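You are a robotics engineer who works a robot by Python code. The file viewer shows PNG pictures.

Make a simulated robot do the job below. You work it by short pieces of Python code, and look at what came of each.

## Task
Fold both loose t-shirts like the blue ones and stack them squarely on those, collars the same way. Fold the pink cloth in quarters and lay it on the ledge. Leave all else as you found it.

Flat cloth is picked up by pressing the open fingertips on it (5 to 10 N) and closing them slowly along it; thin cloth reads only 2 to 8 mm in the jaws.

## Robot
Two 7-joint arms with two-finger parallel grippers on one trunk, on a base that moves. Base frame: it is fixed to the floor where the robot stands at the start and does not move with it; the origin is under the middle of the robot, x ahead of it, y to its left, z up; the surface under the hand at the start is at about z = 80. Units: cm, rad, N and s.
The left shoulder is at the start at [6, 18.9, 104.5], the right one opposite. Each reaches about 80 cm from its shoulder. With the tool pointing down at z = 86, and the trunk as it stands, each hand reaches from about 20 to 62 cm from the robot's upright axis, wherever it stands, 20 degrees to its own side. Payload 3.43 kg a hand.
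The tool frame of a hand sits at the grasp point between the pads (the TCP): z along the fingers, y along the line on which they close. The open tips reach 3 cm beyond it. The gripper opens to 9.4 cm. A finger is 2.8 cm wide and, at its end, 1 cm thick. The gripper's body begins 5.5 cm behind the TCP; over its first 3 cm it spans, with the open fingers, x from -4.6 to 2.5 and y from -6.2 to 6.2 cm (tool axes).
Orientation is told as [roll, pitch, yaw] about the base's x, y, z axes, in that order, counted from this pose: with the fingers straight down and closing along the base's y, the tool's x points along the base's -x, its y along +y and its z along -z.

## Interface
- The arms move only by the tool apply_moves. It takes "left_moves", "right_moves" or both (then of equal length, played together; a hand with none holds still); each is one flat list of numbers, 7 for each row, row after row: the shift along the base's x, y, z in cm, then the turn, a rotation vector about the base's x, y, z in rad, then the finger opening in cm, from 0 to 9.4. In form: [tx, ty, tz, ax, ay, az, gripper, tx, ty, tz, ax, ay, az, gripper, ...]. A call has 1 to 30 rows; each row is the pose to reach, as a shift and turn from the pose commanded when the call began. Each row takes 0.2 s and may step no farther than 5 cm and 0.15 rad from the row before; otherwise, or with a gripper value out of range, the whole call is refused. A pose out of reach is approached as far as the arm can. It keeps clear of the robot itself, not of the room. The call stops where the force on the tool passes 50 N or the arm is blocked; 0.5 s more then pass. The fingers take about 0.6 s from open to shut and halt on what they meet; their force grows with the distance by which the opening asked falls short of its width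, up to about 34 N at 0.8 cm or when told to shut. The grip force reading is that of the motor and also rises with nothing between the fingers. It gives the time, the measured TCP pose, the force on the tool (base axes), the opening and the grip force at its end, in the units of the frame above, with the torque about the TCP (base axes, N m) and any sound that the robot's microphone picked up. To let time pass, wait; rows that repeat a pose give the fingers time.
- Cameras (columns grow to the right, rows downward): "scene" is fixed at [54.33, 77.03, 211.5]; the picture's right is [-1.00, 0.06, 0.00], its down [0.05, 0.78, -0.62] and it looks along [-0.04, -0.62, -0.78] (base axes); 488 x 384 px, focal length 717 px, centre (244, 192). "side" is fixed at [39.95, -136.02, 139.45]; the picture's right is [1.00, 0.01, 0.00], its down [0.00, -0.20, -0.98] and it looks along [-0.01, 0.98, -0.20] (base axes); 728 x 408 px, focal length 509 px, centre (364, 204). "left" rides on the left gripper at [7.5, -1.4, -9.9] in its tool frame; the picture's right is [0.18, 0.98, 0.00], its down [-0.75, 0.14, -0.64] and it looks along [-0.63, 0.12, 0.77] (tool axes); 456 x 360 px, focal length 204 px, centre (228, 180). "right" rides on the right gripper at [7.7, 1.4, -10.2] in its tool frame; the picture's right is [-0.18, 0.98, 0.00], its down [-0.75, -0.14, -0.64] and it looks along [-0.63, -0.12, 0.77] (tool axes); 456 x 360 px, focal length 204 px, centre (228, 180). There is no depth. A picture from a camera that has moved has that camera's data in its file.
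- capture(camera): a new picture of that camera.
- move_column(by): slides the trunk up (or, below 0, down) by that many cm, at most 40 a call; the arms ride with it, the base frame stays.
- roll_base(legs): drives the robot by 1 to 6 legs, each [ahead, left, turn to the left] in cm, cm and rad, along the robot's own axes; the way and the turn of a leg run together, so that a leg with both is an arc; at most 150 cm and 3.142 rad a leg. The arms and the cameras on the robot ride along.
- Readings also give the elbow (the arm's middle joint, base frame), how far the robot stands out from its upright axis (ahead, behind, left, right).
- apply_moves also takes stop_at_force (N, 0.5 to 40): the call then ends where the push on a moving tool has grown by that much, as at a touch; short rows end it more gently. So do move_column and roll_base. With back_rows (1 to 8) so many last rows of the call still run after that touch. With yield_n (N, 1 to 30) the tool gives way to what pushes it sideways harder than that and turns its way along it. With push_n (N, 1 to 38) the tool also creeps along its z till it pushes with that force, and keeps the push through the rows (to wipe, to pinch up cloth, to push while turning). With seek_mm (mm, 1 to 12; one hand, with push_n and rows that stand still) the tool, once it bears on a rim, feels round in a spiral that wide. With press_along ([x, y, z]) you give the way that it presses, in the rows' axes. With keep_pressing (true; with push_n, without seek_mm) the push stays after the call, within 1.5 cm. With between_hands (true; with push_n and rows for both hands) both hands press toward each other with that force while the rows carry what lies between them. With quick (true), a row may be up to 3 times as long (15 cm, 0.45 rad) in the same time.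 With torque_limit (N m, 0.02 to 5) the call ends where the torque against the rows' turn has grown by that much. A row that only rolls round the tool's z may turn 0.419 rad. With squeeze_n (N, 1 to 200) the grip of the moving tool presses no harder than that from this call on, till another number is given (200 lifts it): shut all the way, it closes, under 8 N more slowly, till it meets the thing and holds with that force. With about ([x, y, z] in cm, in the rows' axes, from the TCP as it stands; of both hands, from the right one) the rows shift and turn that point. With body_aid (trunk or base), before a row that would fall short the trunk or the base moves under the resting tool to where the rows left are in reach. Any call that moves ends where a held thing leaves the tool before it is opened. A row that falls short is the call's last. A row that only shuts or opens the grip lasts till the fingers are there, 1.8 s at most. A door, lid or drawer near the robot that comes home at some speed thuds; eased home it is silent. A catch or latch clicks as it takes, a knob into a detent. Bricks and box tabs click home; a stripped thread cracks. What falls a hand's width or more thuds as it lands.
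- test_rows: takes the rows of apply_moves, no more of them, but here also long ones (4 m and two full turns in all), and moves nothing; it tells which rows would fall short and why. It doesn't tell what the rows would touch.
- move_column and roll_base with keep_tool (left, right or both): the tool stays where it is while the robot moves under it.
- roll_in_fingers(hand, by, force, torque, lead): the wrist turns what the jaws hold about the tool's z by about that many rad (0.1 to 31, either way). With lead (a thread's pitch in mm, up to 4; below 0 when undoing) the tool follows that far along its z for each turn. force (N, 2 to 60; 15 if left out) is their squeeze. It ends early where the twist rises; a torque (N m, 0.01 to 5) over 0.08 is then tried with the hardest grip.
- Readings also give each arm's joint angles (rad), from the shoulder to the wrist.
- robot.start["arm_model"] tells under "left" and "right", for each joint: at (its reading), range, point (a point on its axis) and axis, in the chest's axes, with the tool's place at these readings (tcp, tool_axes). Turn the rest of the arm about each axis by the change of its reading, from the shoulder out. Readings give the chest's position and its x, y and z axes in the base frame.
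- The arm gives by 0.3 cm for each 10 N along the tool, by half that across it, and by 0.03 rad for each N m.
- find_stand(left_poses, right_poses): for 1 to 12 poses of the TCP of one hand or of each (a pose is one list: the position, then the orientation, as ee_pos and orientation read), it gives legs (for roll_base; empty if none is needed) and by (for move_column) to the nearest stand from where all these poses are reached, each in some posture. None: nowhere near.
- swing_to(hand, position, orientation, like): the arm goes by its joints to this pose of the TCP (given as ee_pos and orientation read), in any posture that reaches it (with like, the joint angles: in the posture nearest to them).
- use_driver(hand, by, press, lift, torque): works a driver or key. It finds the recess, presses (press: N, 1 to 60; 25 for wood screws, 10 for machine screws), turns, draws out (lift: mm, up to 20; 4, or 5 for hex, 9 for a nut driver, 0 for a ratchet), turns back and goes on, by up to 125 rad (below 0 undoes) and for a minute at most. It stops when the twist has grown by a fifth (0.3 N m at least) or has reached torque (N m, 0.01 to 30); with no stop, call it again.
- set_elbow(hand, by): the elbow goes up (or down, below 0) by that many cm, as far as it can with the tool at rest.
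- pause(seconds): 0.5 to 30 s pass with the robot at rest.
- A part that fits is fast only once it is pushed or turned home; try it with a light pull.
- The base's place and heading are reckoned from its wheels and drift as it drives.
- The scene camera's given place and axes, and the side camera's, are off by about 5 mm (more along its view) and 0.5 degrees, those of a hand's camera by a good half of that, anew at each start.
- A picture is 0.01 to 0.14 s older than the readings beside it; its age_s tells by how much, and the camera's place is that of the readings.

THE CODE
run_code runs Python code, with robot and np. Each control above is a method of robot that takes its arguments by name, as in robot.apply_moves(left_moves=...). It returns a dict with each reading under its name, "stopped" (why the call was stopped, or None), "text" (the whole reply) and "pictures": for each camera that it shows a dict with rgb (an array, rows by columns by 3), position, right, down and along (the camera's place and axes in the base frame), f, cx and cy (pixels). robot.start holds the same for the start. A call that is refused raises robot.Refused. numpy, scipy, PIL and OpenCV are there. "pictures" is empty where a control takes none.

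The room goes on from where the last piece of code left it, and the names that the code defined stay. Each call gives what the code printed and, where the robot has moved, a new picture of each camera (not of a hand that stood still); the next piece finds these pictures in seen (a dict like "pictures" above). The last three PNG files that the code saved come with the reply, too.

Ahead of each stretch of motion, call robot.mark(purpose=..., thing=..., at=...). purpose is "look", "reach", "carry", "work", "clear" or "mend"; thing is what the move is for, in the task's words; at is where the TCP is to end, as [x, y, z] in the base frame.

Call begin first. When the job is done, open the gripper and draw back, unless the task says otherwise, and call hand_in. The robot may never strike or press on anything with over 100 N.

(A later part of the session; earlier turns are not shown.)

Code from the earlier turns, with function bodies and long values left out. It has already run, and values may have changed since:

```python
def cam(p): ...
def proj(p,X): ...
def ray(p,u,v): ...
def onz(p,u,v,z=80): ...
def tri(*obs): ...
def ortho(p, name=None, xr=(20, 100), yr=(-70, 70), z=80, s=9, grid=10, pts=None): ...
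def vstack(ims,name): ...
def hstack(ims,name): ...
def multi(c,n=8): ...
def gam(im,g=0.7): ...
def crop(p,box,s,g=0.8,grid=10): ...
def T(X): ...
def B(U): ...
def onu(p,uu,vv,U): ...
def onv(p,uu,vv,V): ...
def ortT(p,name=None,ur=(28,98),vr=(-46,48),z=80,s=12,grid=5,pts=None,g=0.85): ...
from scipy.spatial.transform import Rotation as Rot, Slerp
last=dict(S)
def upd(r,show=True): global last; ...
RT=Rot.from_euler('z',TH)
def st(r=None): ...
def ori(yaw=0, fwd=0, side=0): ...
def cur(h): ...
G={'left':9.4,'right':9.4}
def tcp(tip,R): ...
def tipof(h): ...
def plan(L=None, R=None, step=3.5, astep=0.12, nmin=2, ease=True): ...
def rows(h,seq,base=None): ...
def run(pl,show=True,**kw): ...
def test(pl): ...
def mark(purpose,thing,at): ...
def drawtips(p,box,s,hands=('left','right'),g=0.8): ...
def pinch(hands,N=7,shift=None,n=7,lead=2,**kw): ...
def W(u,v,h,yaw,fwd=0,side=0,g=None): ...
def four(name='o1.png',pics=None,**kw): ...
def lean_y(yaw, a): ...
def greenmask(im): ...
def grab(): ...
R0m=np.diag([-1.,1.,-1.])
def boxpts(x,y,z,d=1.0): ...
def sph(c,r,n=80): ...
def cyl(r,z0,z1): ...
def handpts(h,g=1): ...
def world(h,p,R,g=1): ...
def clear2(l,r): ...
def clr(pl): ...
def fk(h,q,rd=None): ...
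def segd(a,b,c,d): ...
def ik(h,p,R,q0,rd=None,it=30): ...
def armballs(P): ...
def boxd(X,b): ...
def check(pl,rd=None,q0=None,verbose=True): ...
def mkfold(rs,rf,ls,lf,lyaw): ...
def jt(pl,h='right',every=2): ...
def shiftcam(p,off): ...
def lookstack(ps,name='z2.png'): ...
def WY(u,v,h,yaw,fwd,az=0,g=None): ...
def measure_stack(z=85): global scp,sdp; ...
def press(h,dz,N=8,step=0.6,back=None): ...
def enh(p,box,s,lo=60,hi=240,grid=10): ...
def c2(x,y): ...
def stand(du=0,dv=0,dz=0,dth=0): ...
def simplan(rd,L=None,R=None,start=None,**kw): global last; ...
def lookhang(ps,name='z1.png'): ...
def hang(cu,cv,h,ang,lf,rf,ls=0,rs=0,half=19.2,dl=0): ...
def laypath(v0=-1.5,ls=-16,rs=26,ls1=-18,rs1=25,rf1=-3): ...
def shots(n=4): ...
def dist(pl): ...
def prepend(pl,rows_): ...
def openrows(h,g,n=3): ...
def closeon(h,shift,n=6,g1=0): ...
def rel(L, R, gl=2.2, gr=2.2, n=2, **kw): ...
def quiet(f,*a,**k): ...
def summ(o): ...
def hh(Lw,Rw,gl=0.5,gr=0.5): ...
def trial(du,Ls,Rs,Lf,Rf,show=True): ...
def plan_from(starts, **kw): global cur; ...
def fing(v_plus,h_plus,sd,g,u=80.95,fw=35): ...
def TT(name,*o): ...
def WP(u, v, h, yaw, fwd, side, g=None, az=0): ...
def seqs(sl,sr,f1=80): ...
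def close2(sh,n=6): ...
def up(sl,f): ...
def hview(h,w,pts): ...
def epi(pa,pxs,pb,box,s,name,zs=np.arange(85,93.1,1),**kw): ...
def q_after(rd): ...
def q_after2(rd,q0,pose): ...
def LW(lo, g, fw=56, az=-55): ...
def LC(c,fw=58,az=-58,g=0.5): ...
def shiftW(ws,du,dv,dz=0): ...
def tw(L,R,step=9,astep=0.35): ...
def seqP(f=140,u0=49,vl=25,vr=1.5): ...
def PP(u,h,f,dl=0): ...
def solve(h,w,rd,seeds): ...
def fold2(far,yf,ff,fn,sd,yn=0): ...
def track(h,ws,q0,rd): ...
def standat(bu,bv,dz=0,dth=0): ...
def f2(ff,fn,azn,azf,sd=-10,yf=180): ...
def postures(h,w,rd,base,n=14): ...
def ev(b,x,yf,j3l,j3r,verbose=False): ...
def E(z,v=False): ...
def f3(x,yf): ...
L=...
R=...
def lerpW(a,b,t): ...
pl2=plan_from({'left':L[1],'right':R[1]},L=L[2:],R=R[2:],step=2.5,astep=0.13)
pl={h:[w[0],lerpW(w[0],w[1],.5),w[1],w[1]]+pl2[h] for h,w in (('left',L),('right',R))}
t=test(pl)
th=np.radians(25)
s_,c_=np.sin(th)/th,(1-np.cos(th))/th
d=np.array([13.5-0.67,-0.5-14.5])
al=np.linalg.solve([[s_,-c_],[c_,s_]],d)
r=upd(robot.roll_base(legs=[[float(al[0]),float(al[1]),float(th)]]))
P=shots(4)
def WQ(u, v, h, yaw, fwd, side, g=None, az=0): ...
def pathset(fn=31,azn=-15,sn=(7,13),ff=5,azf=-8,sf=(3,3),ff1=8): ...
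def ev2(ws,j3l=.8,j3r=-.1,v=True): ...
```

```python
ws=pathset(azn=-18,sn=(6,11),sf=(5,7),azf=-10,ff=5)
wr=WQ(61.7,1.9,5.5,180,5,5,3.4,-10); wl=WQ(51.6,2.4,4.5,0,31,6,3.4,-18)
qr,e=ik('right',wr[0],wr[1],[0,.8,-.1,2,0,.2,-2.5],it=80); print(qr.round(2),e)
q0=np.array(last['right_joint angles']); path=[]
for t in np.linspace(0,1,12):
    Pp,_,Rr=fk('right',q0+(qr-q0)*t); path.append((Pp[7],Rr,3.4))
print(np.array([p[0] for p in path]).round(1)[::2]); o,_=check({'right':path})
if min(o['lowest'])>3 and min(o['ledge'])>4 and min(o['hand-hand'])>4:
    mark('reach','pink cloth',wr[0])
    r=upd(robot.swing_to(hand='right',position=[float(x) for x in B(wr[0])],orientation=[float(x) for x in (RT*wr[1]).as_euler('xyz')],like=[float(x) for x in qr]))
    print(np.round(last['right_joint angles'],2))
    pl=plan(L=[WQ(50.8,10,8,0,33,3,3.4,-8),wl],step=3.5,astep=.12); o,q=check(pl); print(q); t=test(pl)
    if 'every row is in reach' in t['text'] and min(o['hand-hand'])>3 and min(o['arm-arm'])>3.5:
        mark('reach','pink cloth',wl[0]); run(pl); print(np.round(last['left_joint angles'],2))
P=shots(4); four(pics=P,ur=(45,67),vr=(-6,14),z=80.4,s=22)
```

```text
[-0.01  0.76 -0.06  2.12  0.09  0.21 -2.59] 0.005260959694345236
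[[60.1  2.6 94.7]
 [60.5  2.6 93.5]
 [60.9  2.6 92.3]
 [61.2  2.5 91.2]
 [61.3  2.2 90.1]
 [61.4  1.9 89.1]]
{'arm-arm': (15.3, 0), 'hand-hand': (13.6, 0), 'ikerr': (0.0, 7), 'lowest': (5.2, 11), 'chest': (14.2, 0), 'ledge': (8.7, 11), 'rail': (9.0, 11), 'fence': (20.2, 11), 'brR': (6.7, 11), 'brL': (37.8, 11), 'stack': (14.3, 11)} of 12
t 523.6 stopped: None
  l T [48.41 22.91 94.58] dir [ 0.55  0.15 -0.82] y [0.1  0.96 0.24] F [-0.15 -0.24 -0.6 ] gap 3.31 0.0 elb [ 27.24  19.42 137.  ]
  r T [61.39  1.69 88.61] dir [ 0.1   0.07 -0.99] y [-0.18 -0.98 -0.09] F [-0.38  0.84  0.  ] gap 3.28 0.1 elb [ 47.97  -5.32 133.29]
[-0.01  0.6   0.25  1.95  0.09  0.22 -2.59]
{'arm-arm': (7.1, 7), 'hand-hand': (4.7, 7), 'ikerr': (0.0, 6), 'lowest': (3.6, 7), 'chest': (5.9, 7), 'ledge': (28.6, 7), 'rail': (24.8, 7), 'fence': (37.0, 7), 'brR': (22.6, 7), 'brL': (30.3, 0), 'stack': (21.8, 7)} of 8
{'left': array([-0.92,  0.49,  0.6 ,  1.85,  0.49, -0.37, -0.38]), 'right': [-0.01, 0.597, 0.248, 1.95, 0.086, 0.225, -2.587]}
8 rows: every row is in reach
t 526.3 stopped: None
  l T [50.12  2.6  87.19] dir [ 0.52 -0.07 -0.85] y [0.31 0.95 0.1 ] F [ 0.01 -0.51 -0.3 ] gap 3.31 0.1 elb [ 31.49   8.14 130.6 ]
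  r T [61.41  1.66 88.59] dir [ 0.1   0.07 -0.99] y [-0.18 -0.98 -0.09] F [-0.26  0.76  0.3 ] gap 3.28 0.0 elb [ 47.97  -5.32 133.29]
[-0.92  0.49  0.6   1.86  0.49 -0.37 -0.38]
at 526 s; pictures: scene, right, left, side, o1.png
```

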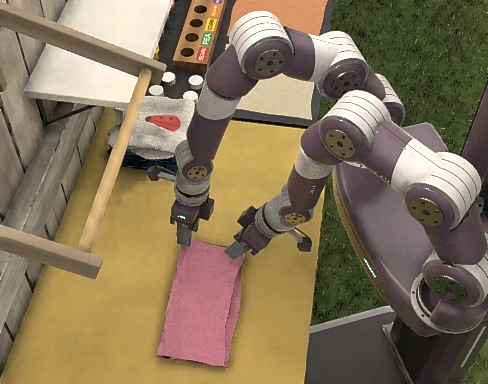

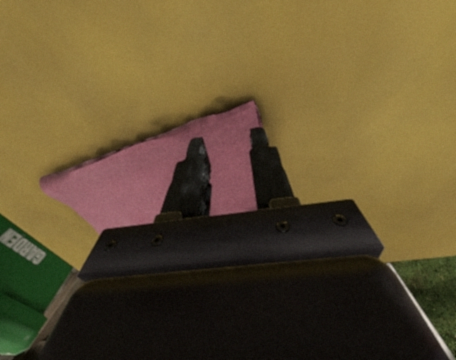

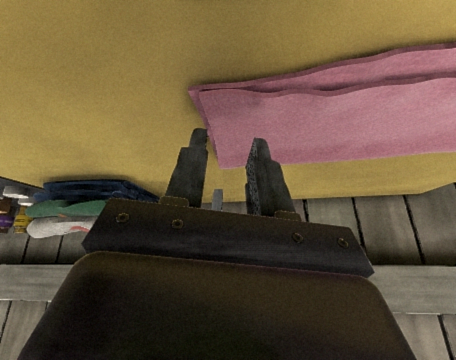

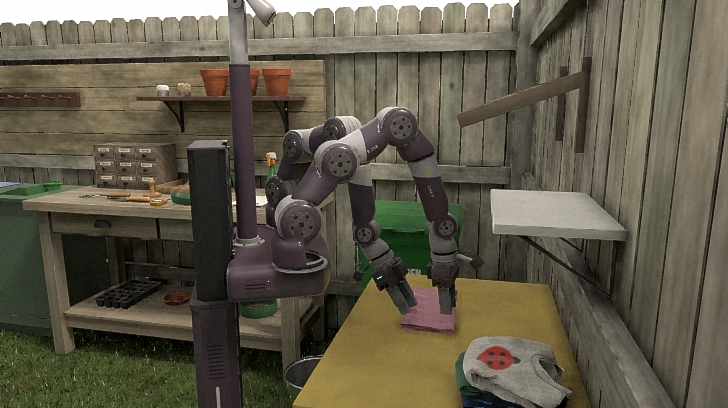

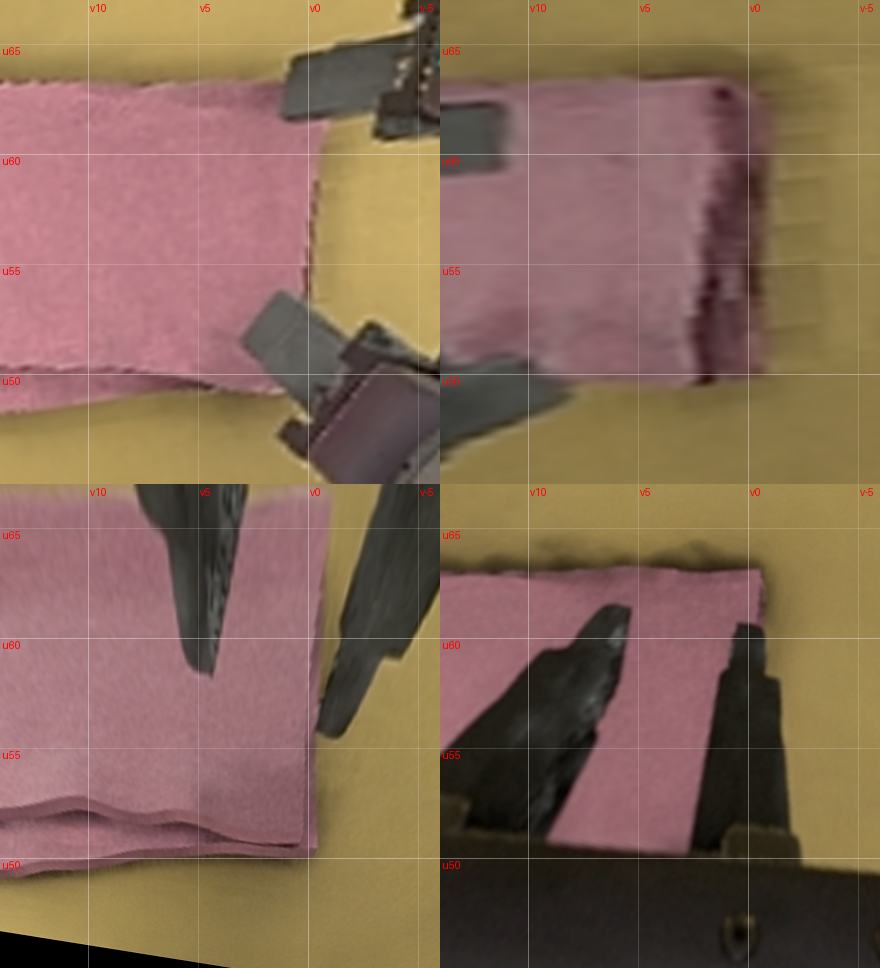

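```python
from PIL import ImageDraw
def overlay(p,box,s,pts,lo=20,hi=200):
    im=enh(p,box,s,lo,hi,10); d=ImageDraw.Draw(im)
    for X,c in pts:
        x,y=proj(p,B(np.array(X))); x=(x-box[0])*s; y=(y-box[1])*s; d.ellipse([x-3,y-3,x+3,y+3],outline=c)
    return im
def fingerpts(h,w=None,g=None):
    p,R=(w[0],w[1]) if w else cur(h); g=g if g is not None else last[h+'_finger_gap']
    return np.array([p+R.apply(np.array([x,s*(g/2+t),3.0])@R0m) for s in (-1,1) for t in (0,1) for x in (-1.0,1.0)])
fl=fingerpts('left'); fr=fingerpts('right'); print(fl.round(2)); print(fr.round(2))
hstack([overlay(P['left'],(175,70,285,180),5,[(x,'cyan') for x in fl]+[([50.2,-0.35,80.35],'yellow'),([50.3,0.45,80.75],'lime')]),overlay(P['right'],(175,80,285,190),5,[(x,'cyan') for x in fr]+[([63.1,-0.65,80.5],'yellow')])],'o1.png')
print(T(P['left']['position']),T(P['right']['position']))
```

```text
[[51.96  0.5  84.97]
 [50.37  1.13 83.95]
 [51.66 -0.44 84.87]
 [50.06  0.19 83.84]
 [52.98  3.64 85.32]
 [51.38  4.27 84.29]
 [53.28  4.58 85.42]
 [51.68  5.21 84.4 ]]
[[61.02  3.66 85.67]
 [62.98  3.29 85.84]
 [61.19  4.64 85.76]
 [63.15  4.27 85.92]
 [60.44  0.44 85.39]
 [62.4   0.08 85.55]
 [60.26 -0.54 85.3 ]
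 [62.22 -0.9  85.47]]
[38.5   4.38 91.72] [67.84 -1.99 99.18]
at 526 s; pictures: o1.png
```

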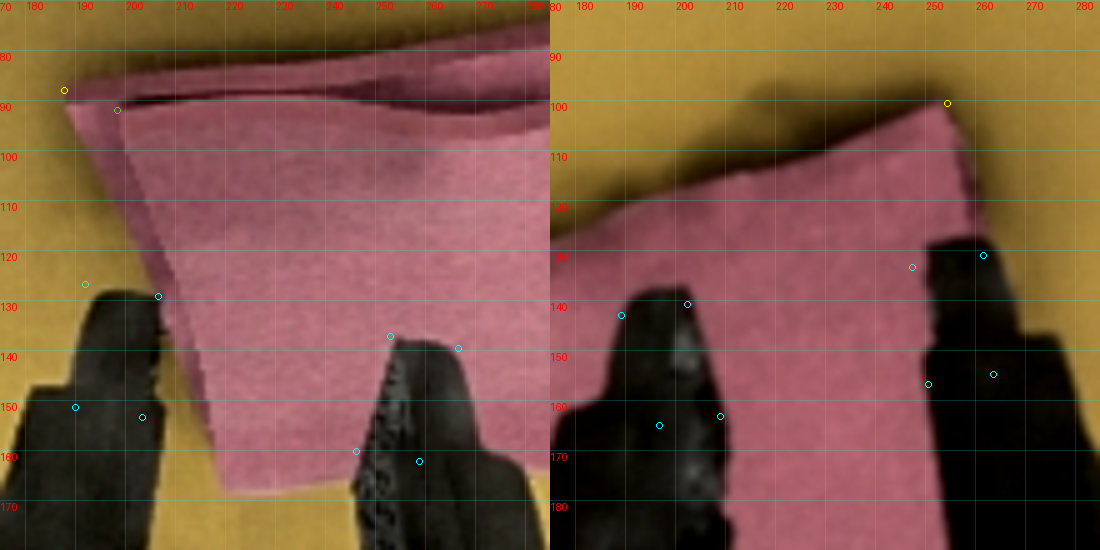

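```python
wl=WQ(52.55,1.5,1.25,0,31,6,3.4,-18); wr=WQ(61.7,1.5,1.1,180,4,5,3.4,-10)
print(fingerpts('left',wl,3.31).round(2)); print(fingerpts('right',wr,3.28).round(2))
pl=plan(L=[WQ(52.4,1.6,2.6,0,31,6,3.4,-18),wl],R=[WQ(61.7,1.55,2.8,180,4,5,3.4,-10),wr],step=1.6); o,q=check(pl); t=test(pl)
if 'every row is in reach' in t['text'] and min(o['hand-hand'])>2.7:
    mark('reach','pink cloth',wr[0]); run(pl)
    P=shots(4); hstack([enh(P['left'],(170,80,290,190),5,20,200,10),enh(P['right'],(170,80,290,190),5,20,200,10)],'o1.png')
```

```text
[[52.84 -0.38 81.69]
 [51.24  0.25 80.66]
 [52.53 -1.33 81.58]
 [50.94 -0.7  80.56]
 [53.86  2.75 82.04]
 [52.26  3.38 81.01]
 [54.16  3.7  82.14]
 [52.57  4.33 81.12]]
[[61.    3.29 81.27]
 [62.97  2.93 81.41]
 [61.18  4.27 81.36]
 [63.14  3.91 81.5 ]
 [60.43  0.07 80.99]
 [62.4  -0.29 81.13]
 [60.26 -0.91 80.9 ]
 [62.22 -1.27 81.04]]
{'arm-arm': (5.8, 3), 'hand-hand': (3.9, 3), 'ikerr': (0.0, 1), 'lowest': (0.4, 3), 'chest': (6.0, 0), 'ledge': (8.5, 0), 'rail': (9.0, 0), 'fence': (19.9, 2), 'brR': (6.7, 0), 'brL': (36.8, 3), 'stack': (13.6, 3)} of 4
4 rows: every row is in reach
t 527.5 stopped: None
  l T [50.93  1.77 83.97] dir [ 0.52 -0.07 -0.85] y [0.31 0.95 0.1 ] F [-0.5   0.41  3.4 ] gap 3.31 0.0 elb [ 33.07   6.93 127.6 ]
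  r T [61.48  1.22 84.18] dir [ 0.09  0.07 -0.99] y [-0.17 -0.98 -0.08] F [0.15 0.24 0.3 ] gap 3.28 0.0 elb [ 50.24  -4.53 129.88]
at 527 s; pictures: scene, right, left, side, o1.png
```

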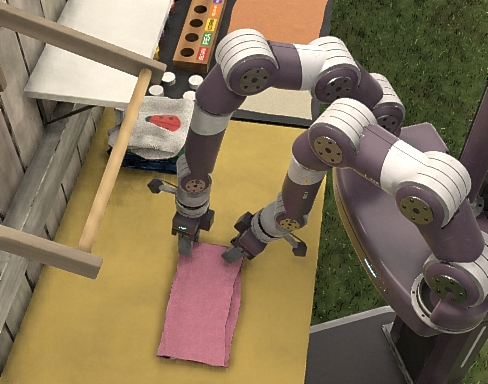

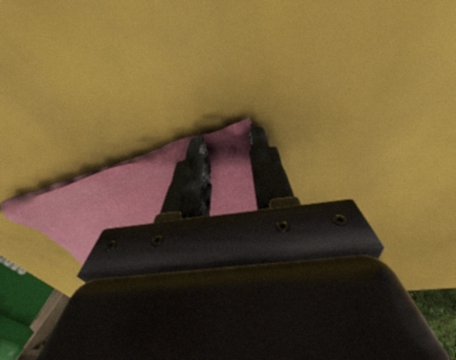

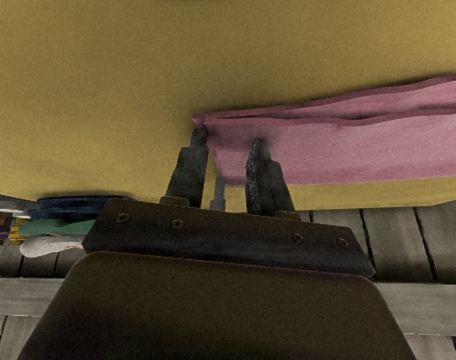

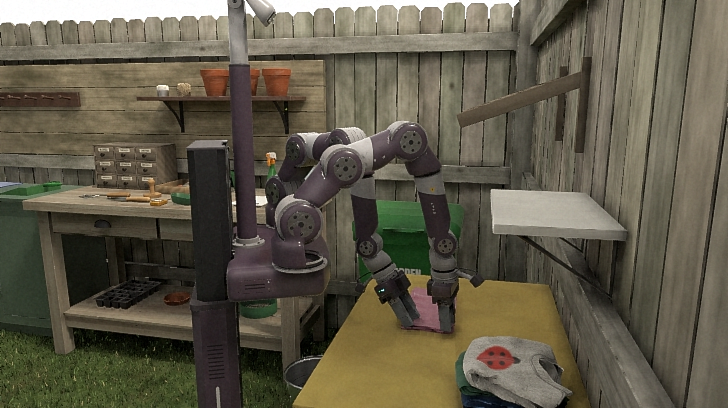

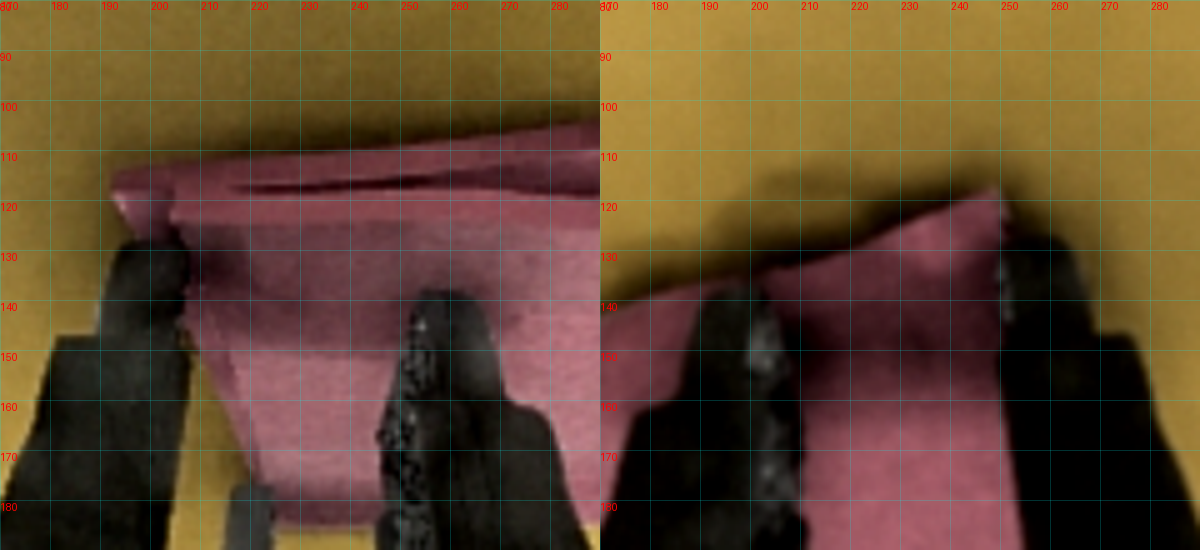

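```python
def leanpinch(h,yaw,fwd,s0,s1,az,g0=3.4,gend=0.7,n=8,lead=3,sink=0.1):
    def pose(s,g):
        R=WQ(0,0,0,yaw,fwd,s,g,az)[1]; f=fingerpts(h,(np.zeros(3),R),g); f=f[np.argsort(f[:,1])]
        outer,inner=f[:4],f[4:]
        return R,outer[:,2].min(),inner[:,:2].mean(0)
    R0,z0,i0=pose(s0,g0); o=[]
    for k in range(lead): o+=[0,0,0,0,0,0,g0]
    for k in range(1,n+2):
        g=max(0,g0*(1-k/n)); ge=max(g,gend); t=(g0-ge)/(g0-gend)
        R,z,i=pose(s0+(s1-s0)*t,ge); sh=np.r_[i0-i,z0-z-sink*t]
        o+=[*B(sh),*B((R*R0.inv()).as_rotvec()),g]
    return [float(x) for x in o]
ml=leanpinch('left',0,31,6,11,-18); mr=leanpinch('right',180,4,5,8,-10)
print(np.round(np.array(ml).reshape(-1,7),2)[[3,6,-1]]); print(np.round(np.array(mr).reshape(-1,7),2)[[3,6,-1]])
mark('work','pink cloth',[61.5,2.5,83.7])
r=upd(robot.apply_moves(left_moves=ml,right_moves=mr,push_n=6,press_along=[0,0,-1])); G['left']=G['right']=0
print(tipof('left'),tipof('right'))
P=shots(4); hstack([enh(P['left'],(170,80,290,190),5,20,200,10),enh(P['right'],(170,80,290,190),5,20,200,10)],'o1.png')
hstack([enh(P['side'],(385,280,475,345),10,20,200,10)],'o2.png')
```

```text
[[ 0.09  0.16 -0.01  0.01 -0.01 -0.    2.98]
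 [ 0.36  0.62 -0.07  0.05 -0.03 -0.    1.7 ]
 [ 1.    0.87 -0.16  0.08 -0.04  0.    0.  ]]
[[ 0.07  0.17 -0.02  0.01 -0.    0.    2.98]
 [ 0.28  0.7  -0.09  0.03 -0.01  0.    1.7 ]
 [ 0.45  1.11 -0.17  0.05 -0.02 -0.    0.  ]]
t 534.8 stopped: None
  l T [51.68  2.81 83.8 ] dir [ 0.54 -0.01 -0.84] y [0.31 0.93 0.19] F [-0.54 -0.83  6.  ] gap 0.55 6.1 elb [ 33.64   6.65 127.21]
  r T [61.63  2.35 83.68] dir [ 0.09  0.13 -0.99] y [-0.17 -0.98 -0.14] F [-1.12 -1.47  6.3 ] gap 0.16 2.1 elb [ 49.97  -4.78 129.09]
[53.3   2.79 81.28] [61.91  2.73 80.72]
at 535 s; pictures: scene, right, left, side, o1.png, o2.png
```

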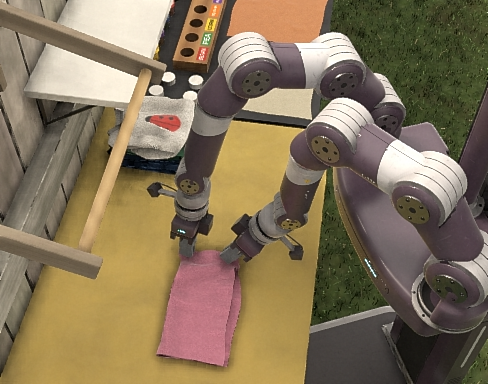

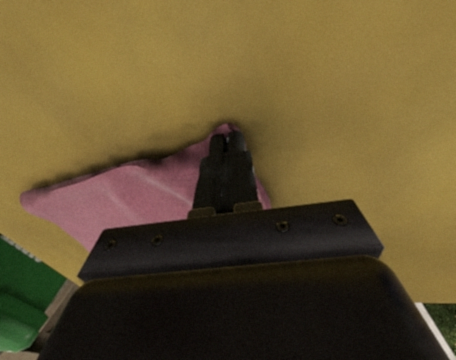

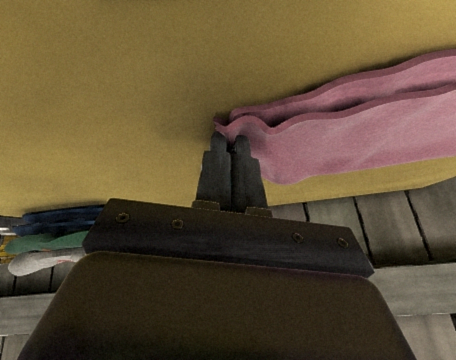

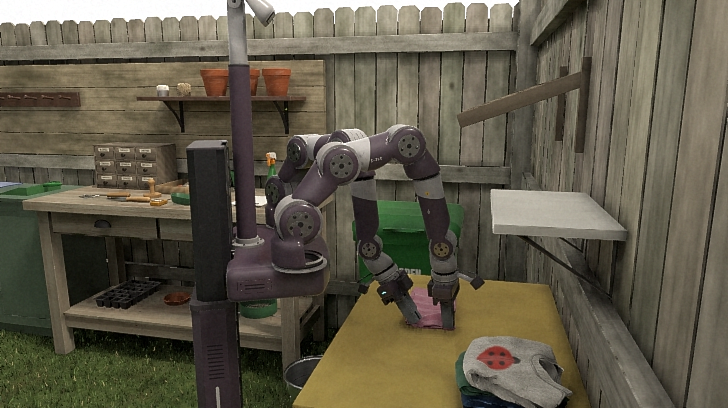

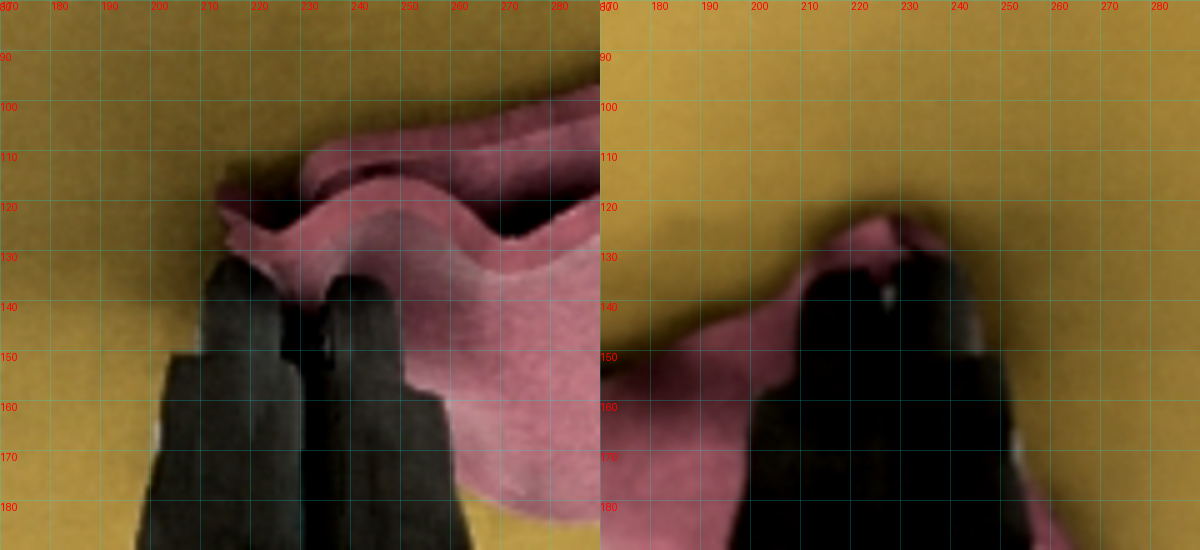

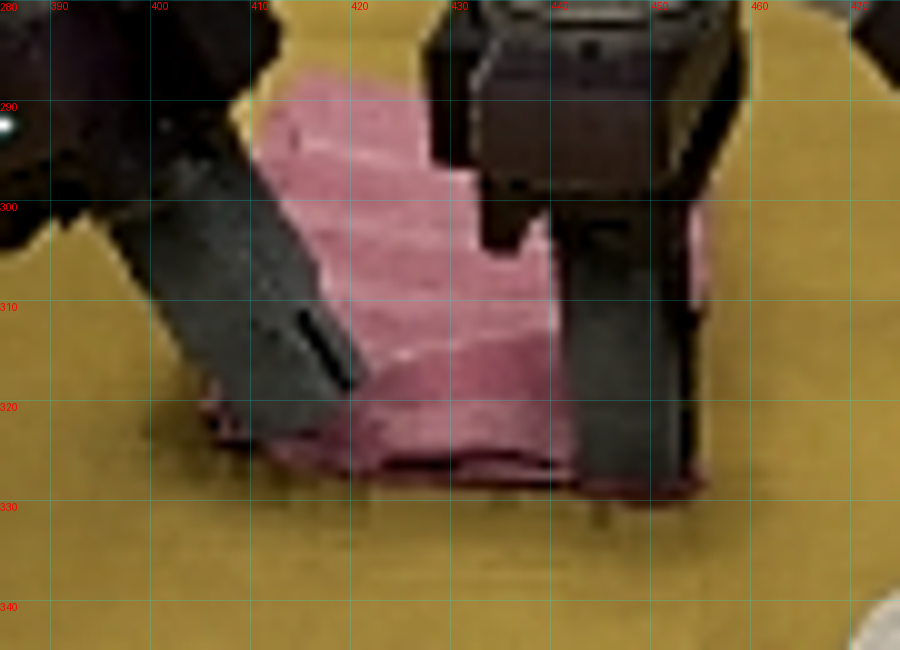

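```python
print(r['text'][:600])
r=upd(robot.pause(seconds=0.5))
P=shots(6); hstack([enh(P['left'],(190,95,280,170),7,10,170,10),enh(P['right'],(185,100,275,175),7,0,120,10)],'o1.png')
hstack([enh(P['scene'],(165,225,265,300),9,20,240,10)],'o2.png')
```

```text
clock: 534.8
left_ee_pos: [51.13, -8.02, 83.8]
left_orientation: [0.22, -0.533, -0.639]
left_force: [-0.7, -0.7, 6.0]
left_mean force: [-0.67, -0.72, 6.02]
left_torque: [0.05, -0.05, 0.03]
left_finger_gap: 0.55
left_grip_force: 6.1
left_joint angles: [-0.93, 0.648, 0.564, 1.768, 0.625, -0.435, -0.529]
left_elbow: [34.29, -0.51, 127.21]
right_ee_pos: [60.77, -10.55, 83.68]
right_orientation: [-0.142, 0.068, 2.751]
right_force: [-1.4, -1.2, 6.3]
right_mean force: [-1.51, -0.94, 5.92]
right_torque: [-0.04, 0.06, 0.0]
right_finger_gap: 0.16
right_grip_force: 2.1
right_joint angles: [0.005, 0.637, 
t 535.3 stopped: None
  l T [51.68  2.81 83.8 ] dir [ 0.54 -0.01 -0.84] y [0.31 0.93 0.19] F [-0.44 -0.81  6.1 ] gap 0.55 5.9 elb [ 33.64   6.65 127.21]
  r T [61.63  2.35 83.68] dir [ 0.09  0.13 -0.99] y [-0.17 -0.98 -0.14] F [-1.32 -1.    6.  ] gap 0.16 2.2 elb [ 49.97  -4.78 129.09]
at 535 s; pictures: scene, side, o1.png, o2.png
```

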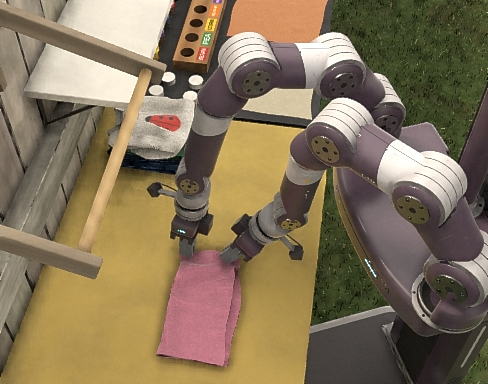

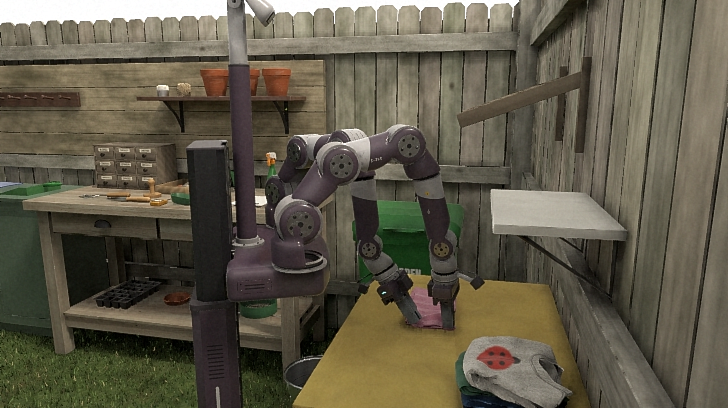

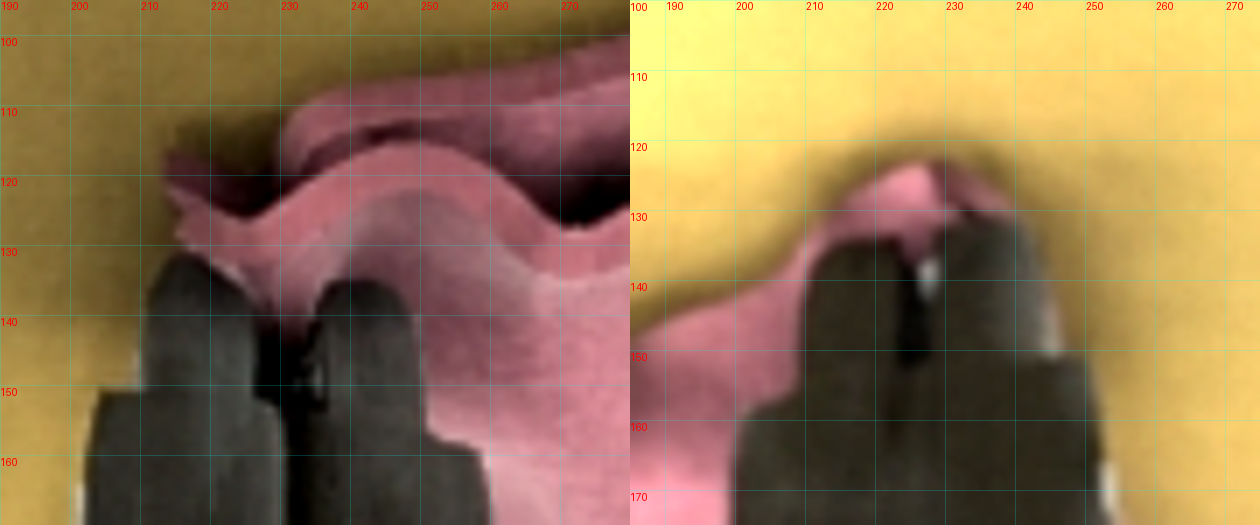

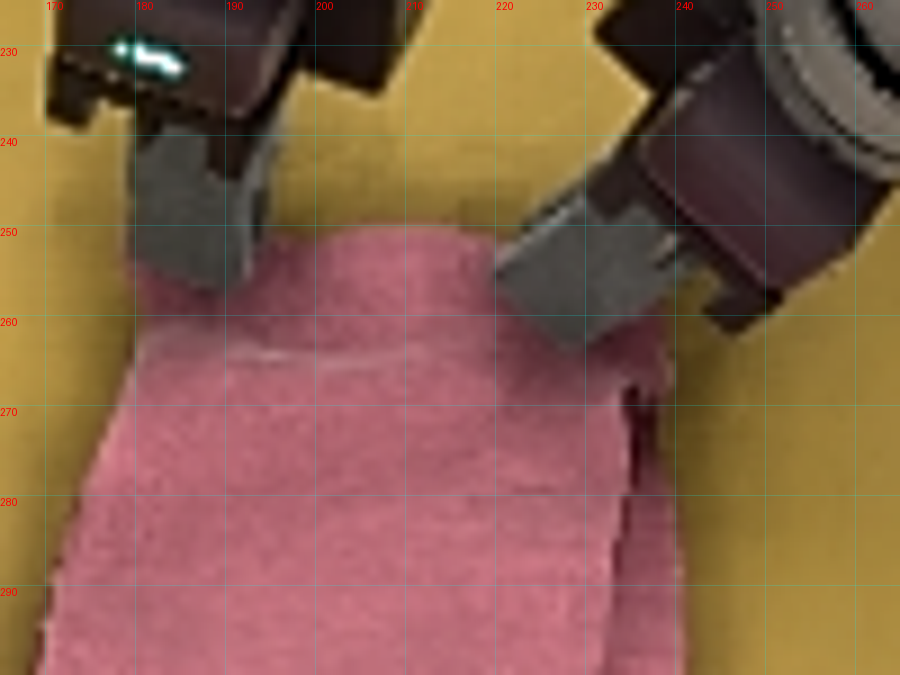

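```python
mv=[0,0,0,0,0,0,0, 0,0,0.1,0,0,0,0, 0,0,0.25,0,0,0,0]
r=upd(robot.apply_moves(left_moves=[float(x) for x in mv],right_moves=[float(x) for x in mv]))
P=shots(6); hstack([enh(P['left'],(190,95,280,170),7,10,170,10),enh(P['right'],(185,100,275,175),7,0,120,10)],'o1.png')
```

```text
t 536.2 stopped: None
  l T [51.68  2.85 83.94] dir [ 0.54 -0.01 -0.84] y [0.31 0.93 0.19] F [ 0.78 -1.27  1.4 ] gap 0.55 5.6 elb [ 33.54   6.74 127.41]
  r T [61.68  2.37 83.76] dir [ 0.09  0.13 -0.99] y [-0.17 -0.98 -0.14] F [-1.13 -0.45  3.2 ] gap 0.16 0.8 elb [ 49.97  -4.78 129.09]
at 536 s; pictures: scene, side, o1.png
```

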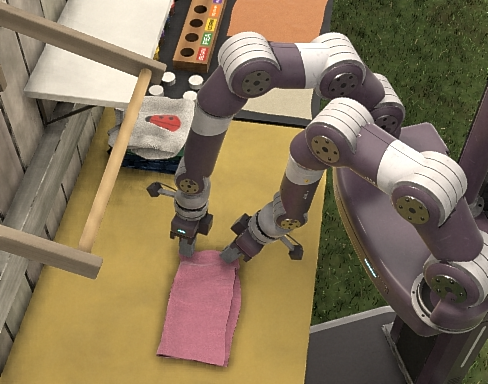

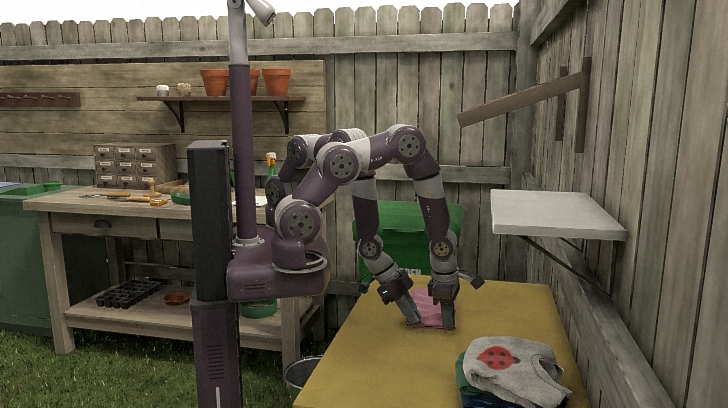

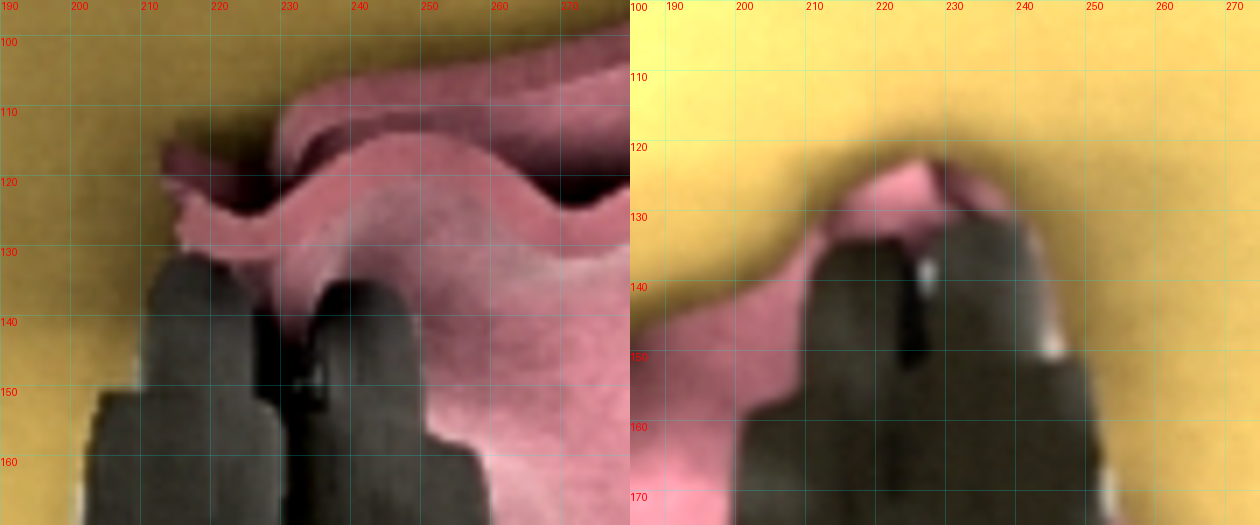

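```python
mv=[0,0,0,0,0,0,0]
r=upd(robot.apply_moves(left_moves=[float(x) for x in mv],right_moves=[float(x) for x in mv],squeeze_n=30))
print({k:v for k,v in r.items() if k not in ('pictures','text') and not k.startswith(('left_','right_','chest'))})
P=shots(6); hstack([enh(P['left'],(190,95,280,170),7,10,170,10),enh(P['right'],(185,100,275,175),7,0,120,10)],'o1.png')
```

```text
t 536.7 stopped: None
  l T [51.68  2.8  83.92] dir [ 0.54 -0.01 -0.84] y [0.31 0.93 0.19] F [ 0.42 -0.52  1.5 ] gap 0.39 31.4 elb [ 33.53   6.62 127.39]
  r T [61.65  2.41 83.81] dir [ 0.1   0.13 -0.99] y [-0.17 -0.98 -0.14] F [-0.15 -0.24  1.9 ] gap 0.0 26.1 elb [ 49.78  -4.72 129.19]
{'stopped': None, 'clock': 536.7, "left joints allow a turn about the tool's z of": [2.443, -4.712], "right joints allow a turn about the tool's z of": [6.283, -0.175], 'trunk travel left (down, up)': [-69.4, 29.6], 'robot x, y, heading': [13.3, -4.13, 0.234], 'stands out': [51.0, 24.0, 28.0, 27.0], 'stops so far': 6}
at 537 s; pictures: scene, side, o1.png
```

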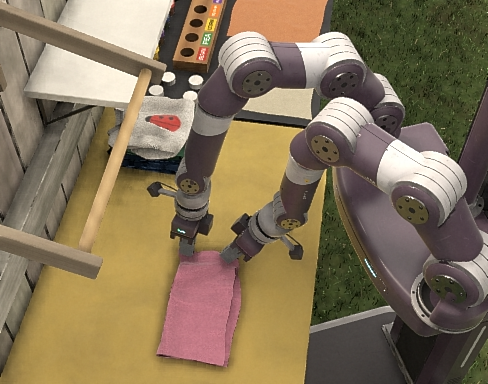

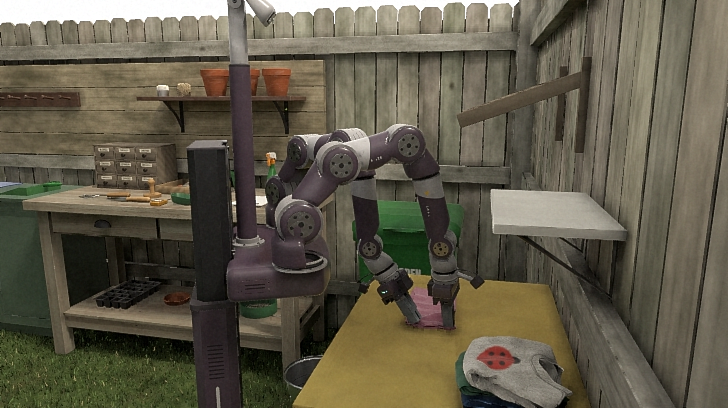

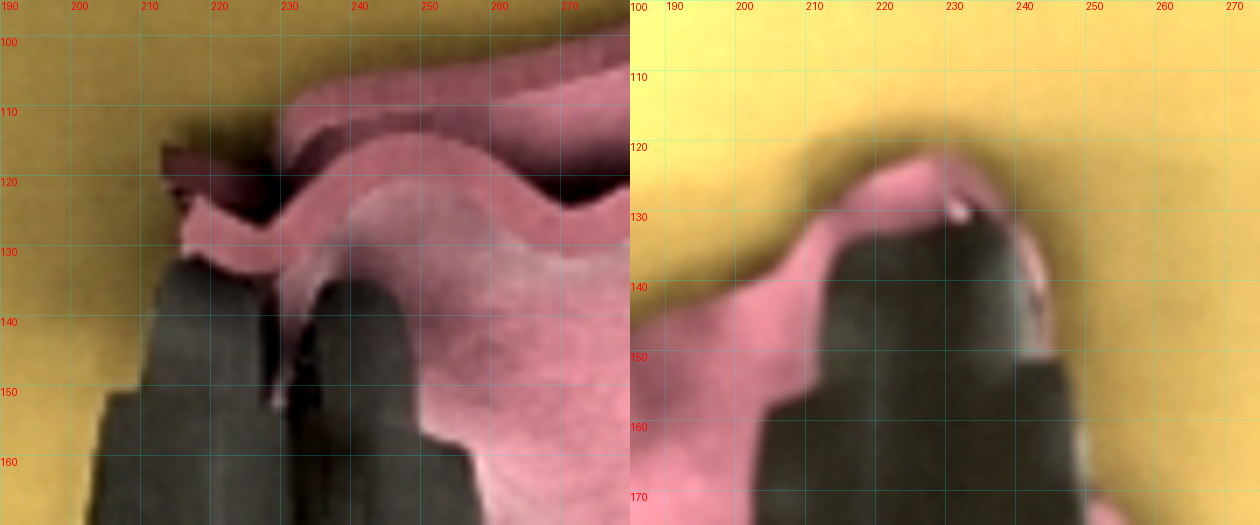

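```python
f=fingerpts('right'); print(f.round(2),tipof('right'))
z0=f[np.argsort(f[:,1])][:4,2].min()-0.05
seq=[]
for t,s in [(0.2,8),(0.4,8),(0.6,7),(0.8,5),(1.0,2.5),(1.0,-0.5)]:
    g=3.4*t; w=WQ(61.9-0.35*t,2.8-0.6*t,0,180,4,s,g,-10); ff=fingerpts('right',w,g); ff=ff[np.argsort(ff[:,1])]
    seq.append((w[0]+[0,0,z0-ff[:4,2].min()],w[1],g))
pl={'right':seq}; o,q=check(pl); print(q['right'].round(2)); t=test(pl)
if 'every row is in reach' in t['text'] and min(o['hand-hand'])>2.6:
    mark('mend','pink cloth',seq[-1][0]); run(pl,squeeze_n=200); print(tipof('right'))
    P=shots(6); hstack([enh(P['left'],(190,95,280,170),6,10,170,10),enh(P['right'],(165,95,285,185),5,0,140,10)],'o1.png')
    hstack([enh(P['scene'],(165,225,265,300),7,20,240,10),enh(P['side'],(395,290,470,340),8,20,200,10)],'o2.png')
```

```text
[[60.96  2.97 80.78]
 [62.92  2.61 80.92]
 [61.13  3.94 80.92]
 [63.09  3.58 81.06]
 [60.96  2.97 80.78]
 [62.92  2.61 80.92]
 [60.79  1.99 80.63]
 [62.76  1.63 80.78]] [61.94  2.79 80.85]
{'arm-arm': (4.2, 5), 'hand-hand': (3.2, 5), 'ikerr': (0.0, 3), 'lowest': (0.5, 5), 'chest': (22.0, 1), 'ledge': (9.0, 3), 'rail': (8.7, 5), 'fence': (19.8, 5), 'brR': (6.3, 5), 'brL': (35.9, 5), 'stack': (14.0, 1)} of 6
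[-0.06  0.78  0.22  1.85 -0.22  0.24 -2.25]
6 rows: every row is in reach
t 538.2 stopped: None
  l T [51.67  2.82 83.92] dir [ 0.54 -0.01 -0.84] y [0.31 0.93 0.19] F [ 0.64 -1.09  1.6 ] gap 0.39 31.8 elb [ 33.68   6.57 127.4 ]
  r T [61.33  2.3  83.75] dir [ 0.07 -0.02 -1.  ] y [-0.18 -0.98  0.  ] F [0.03 0.82 4.2 ] gap 3.43 0.0 elb [ 49.73  -3.02 129.  ]
[61.53  2.24 80.76]
at 538 s; pictures: scene, right, side, o1.png, o2.png
```

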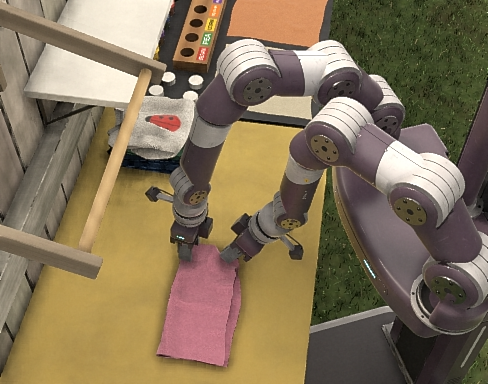

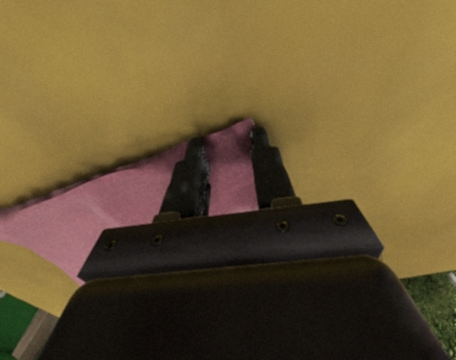

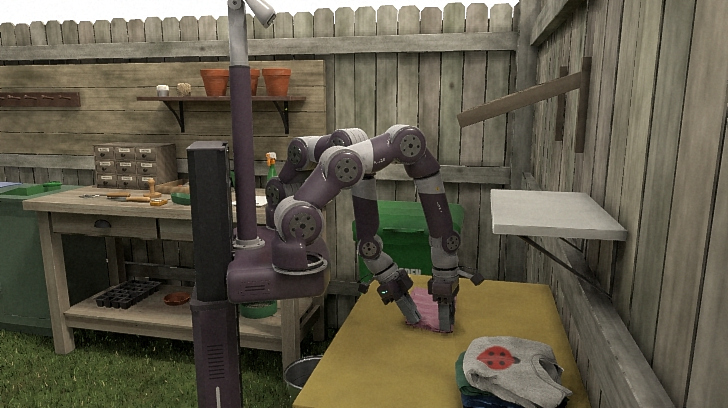

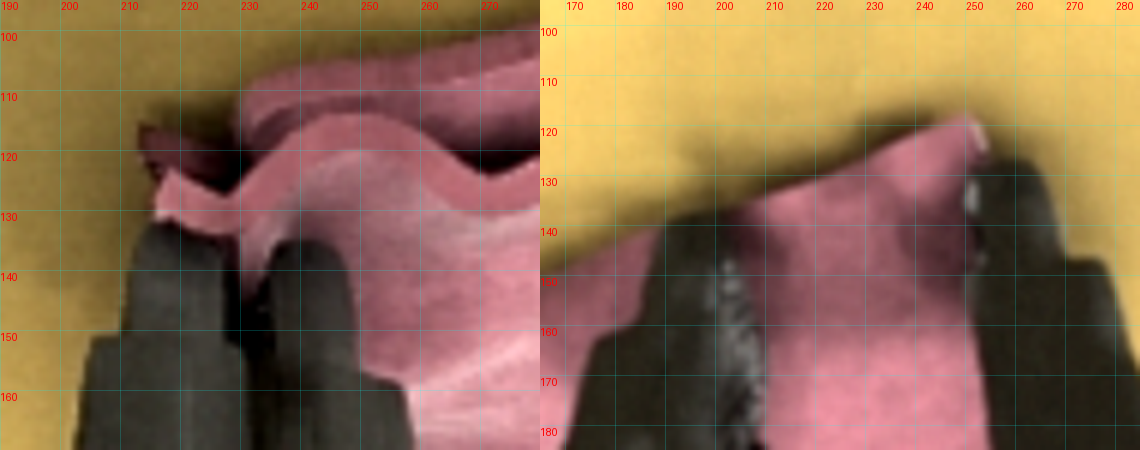

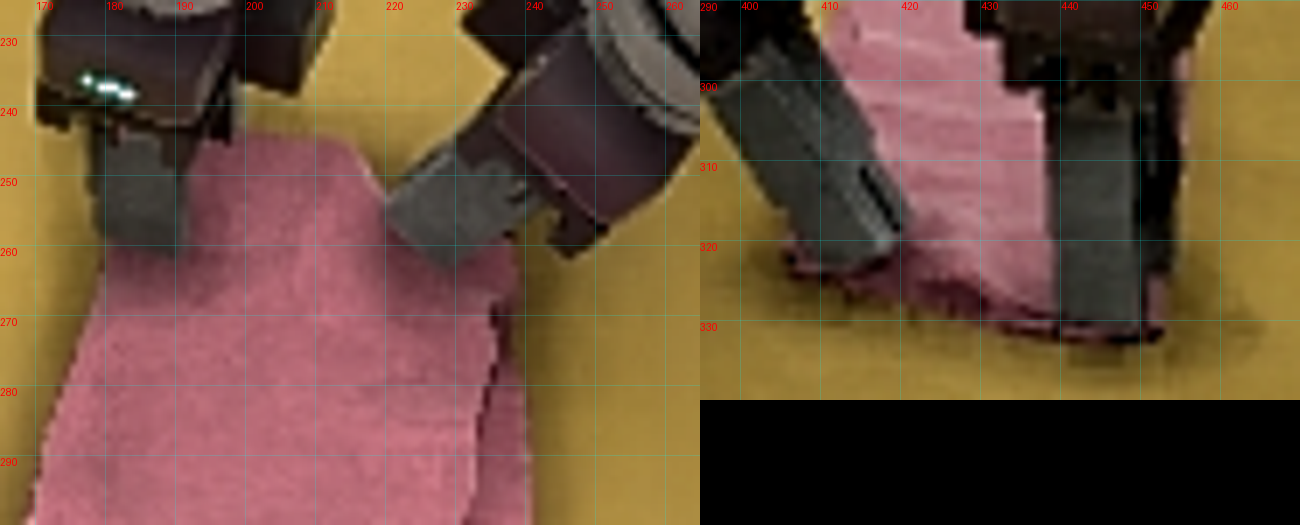

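```python
mark('mend','pink cloth',[61.5,3.3,83.7])
r=pinch(['right'],N=6,shift={'right':[0.2,1.0,0]},n=6,lead=1,press_along=[0,0,-1]); print(tipof('right'))
P=shots(6); hstack([enh(P['left'],(190,95,280,170),6,10,170,10),enh(P['right'],(165,95,285,185),5,0,140,10)],'o1.png')
hstack([enh(P['scene'],(165,225,265,300),7,20,240,10),enh(P['side'],(395,290,470,340),8,20,200,10)],'o2.png')
```

```text
t 540.0 stopped: None
  l T [51.67  2.8  83.91] dir [ 0.54 -0.01 -0.84] y [0.31 0.93 0.19] F [ 0.52 -0.5   1.8 ] gap 0.39 31.5 elb [ 33.68   6.57 127.4 ]
  r T [61.54  3.2  83.72] dir [ 0.07 -0.03 -1.  ] y [-0.17 -0.98  0.01] F [-0.72 -1.89  6.2 ] gap 0.66 8.4 elb [ 49.57  -2.31 128.69]
[61.74  3.12 80.73]
at 540 s; pictures: scene, right, side, o1.png, o2.png
```

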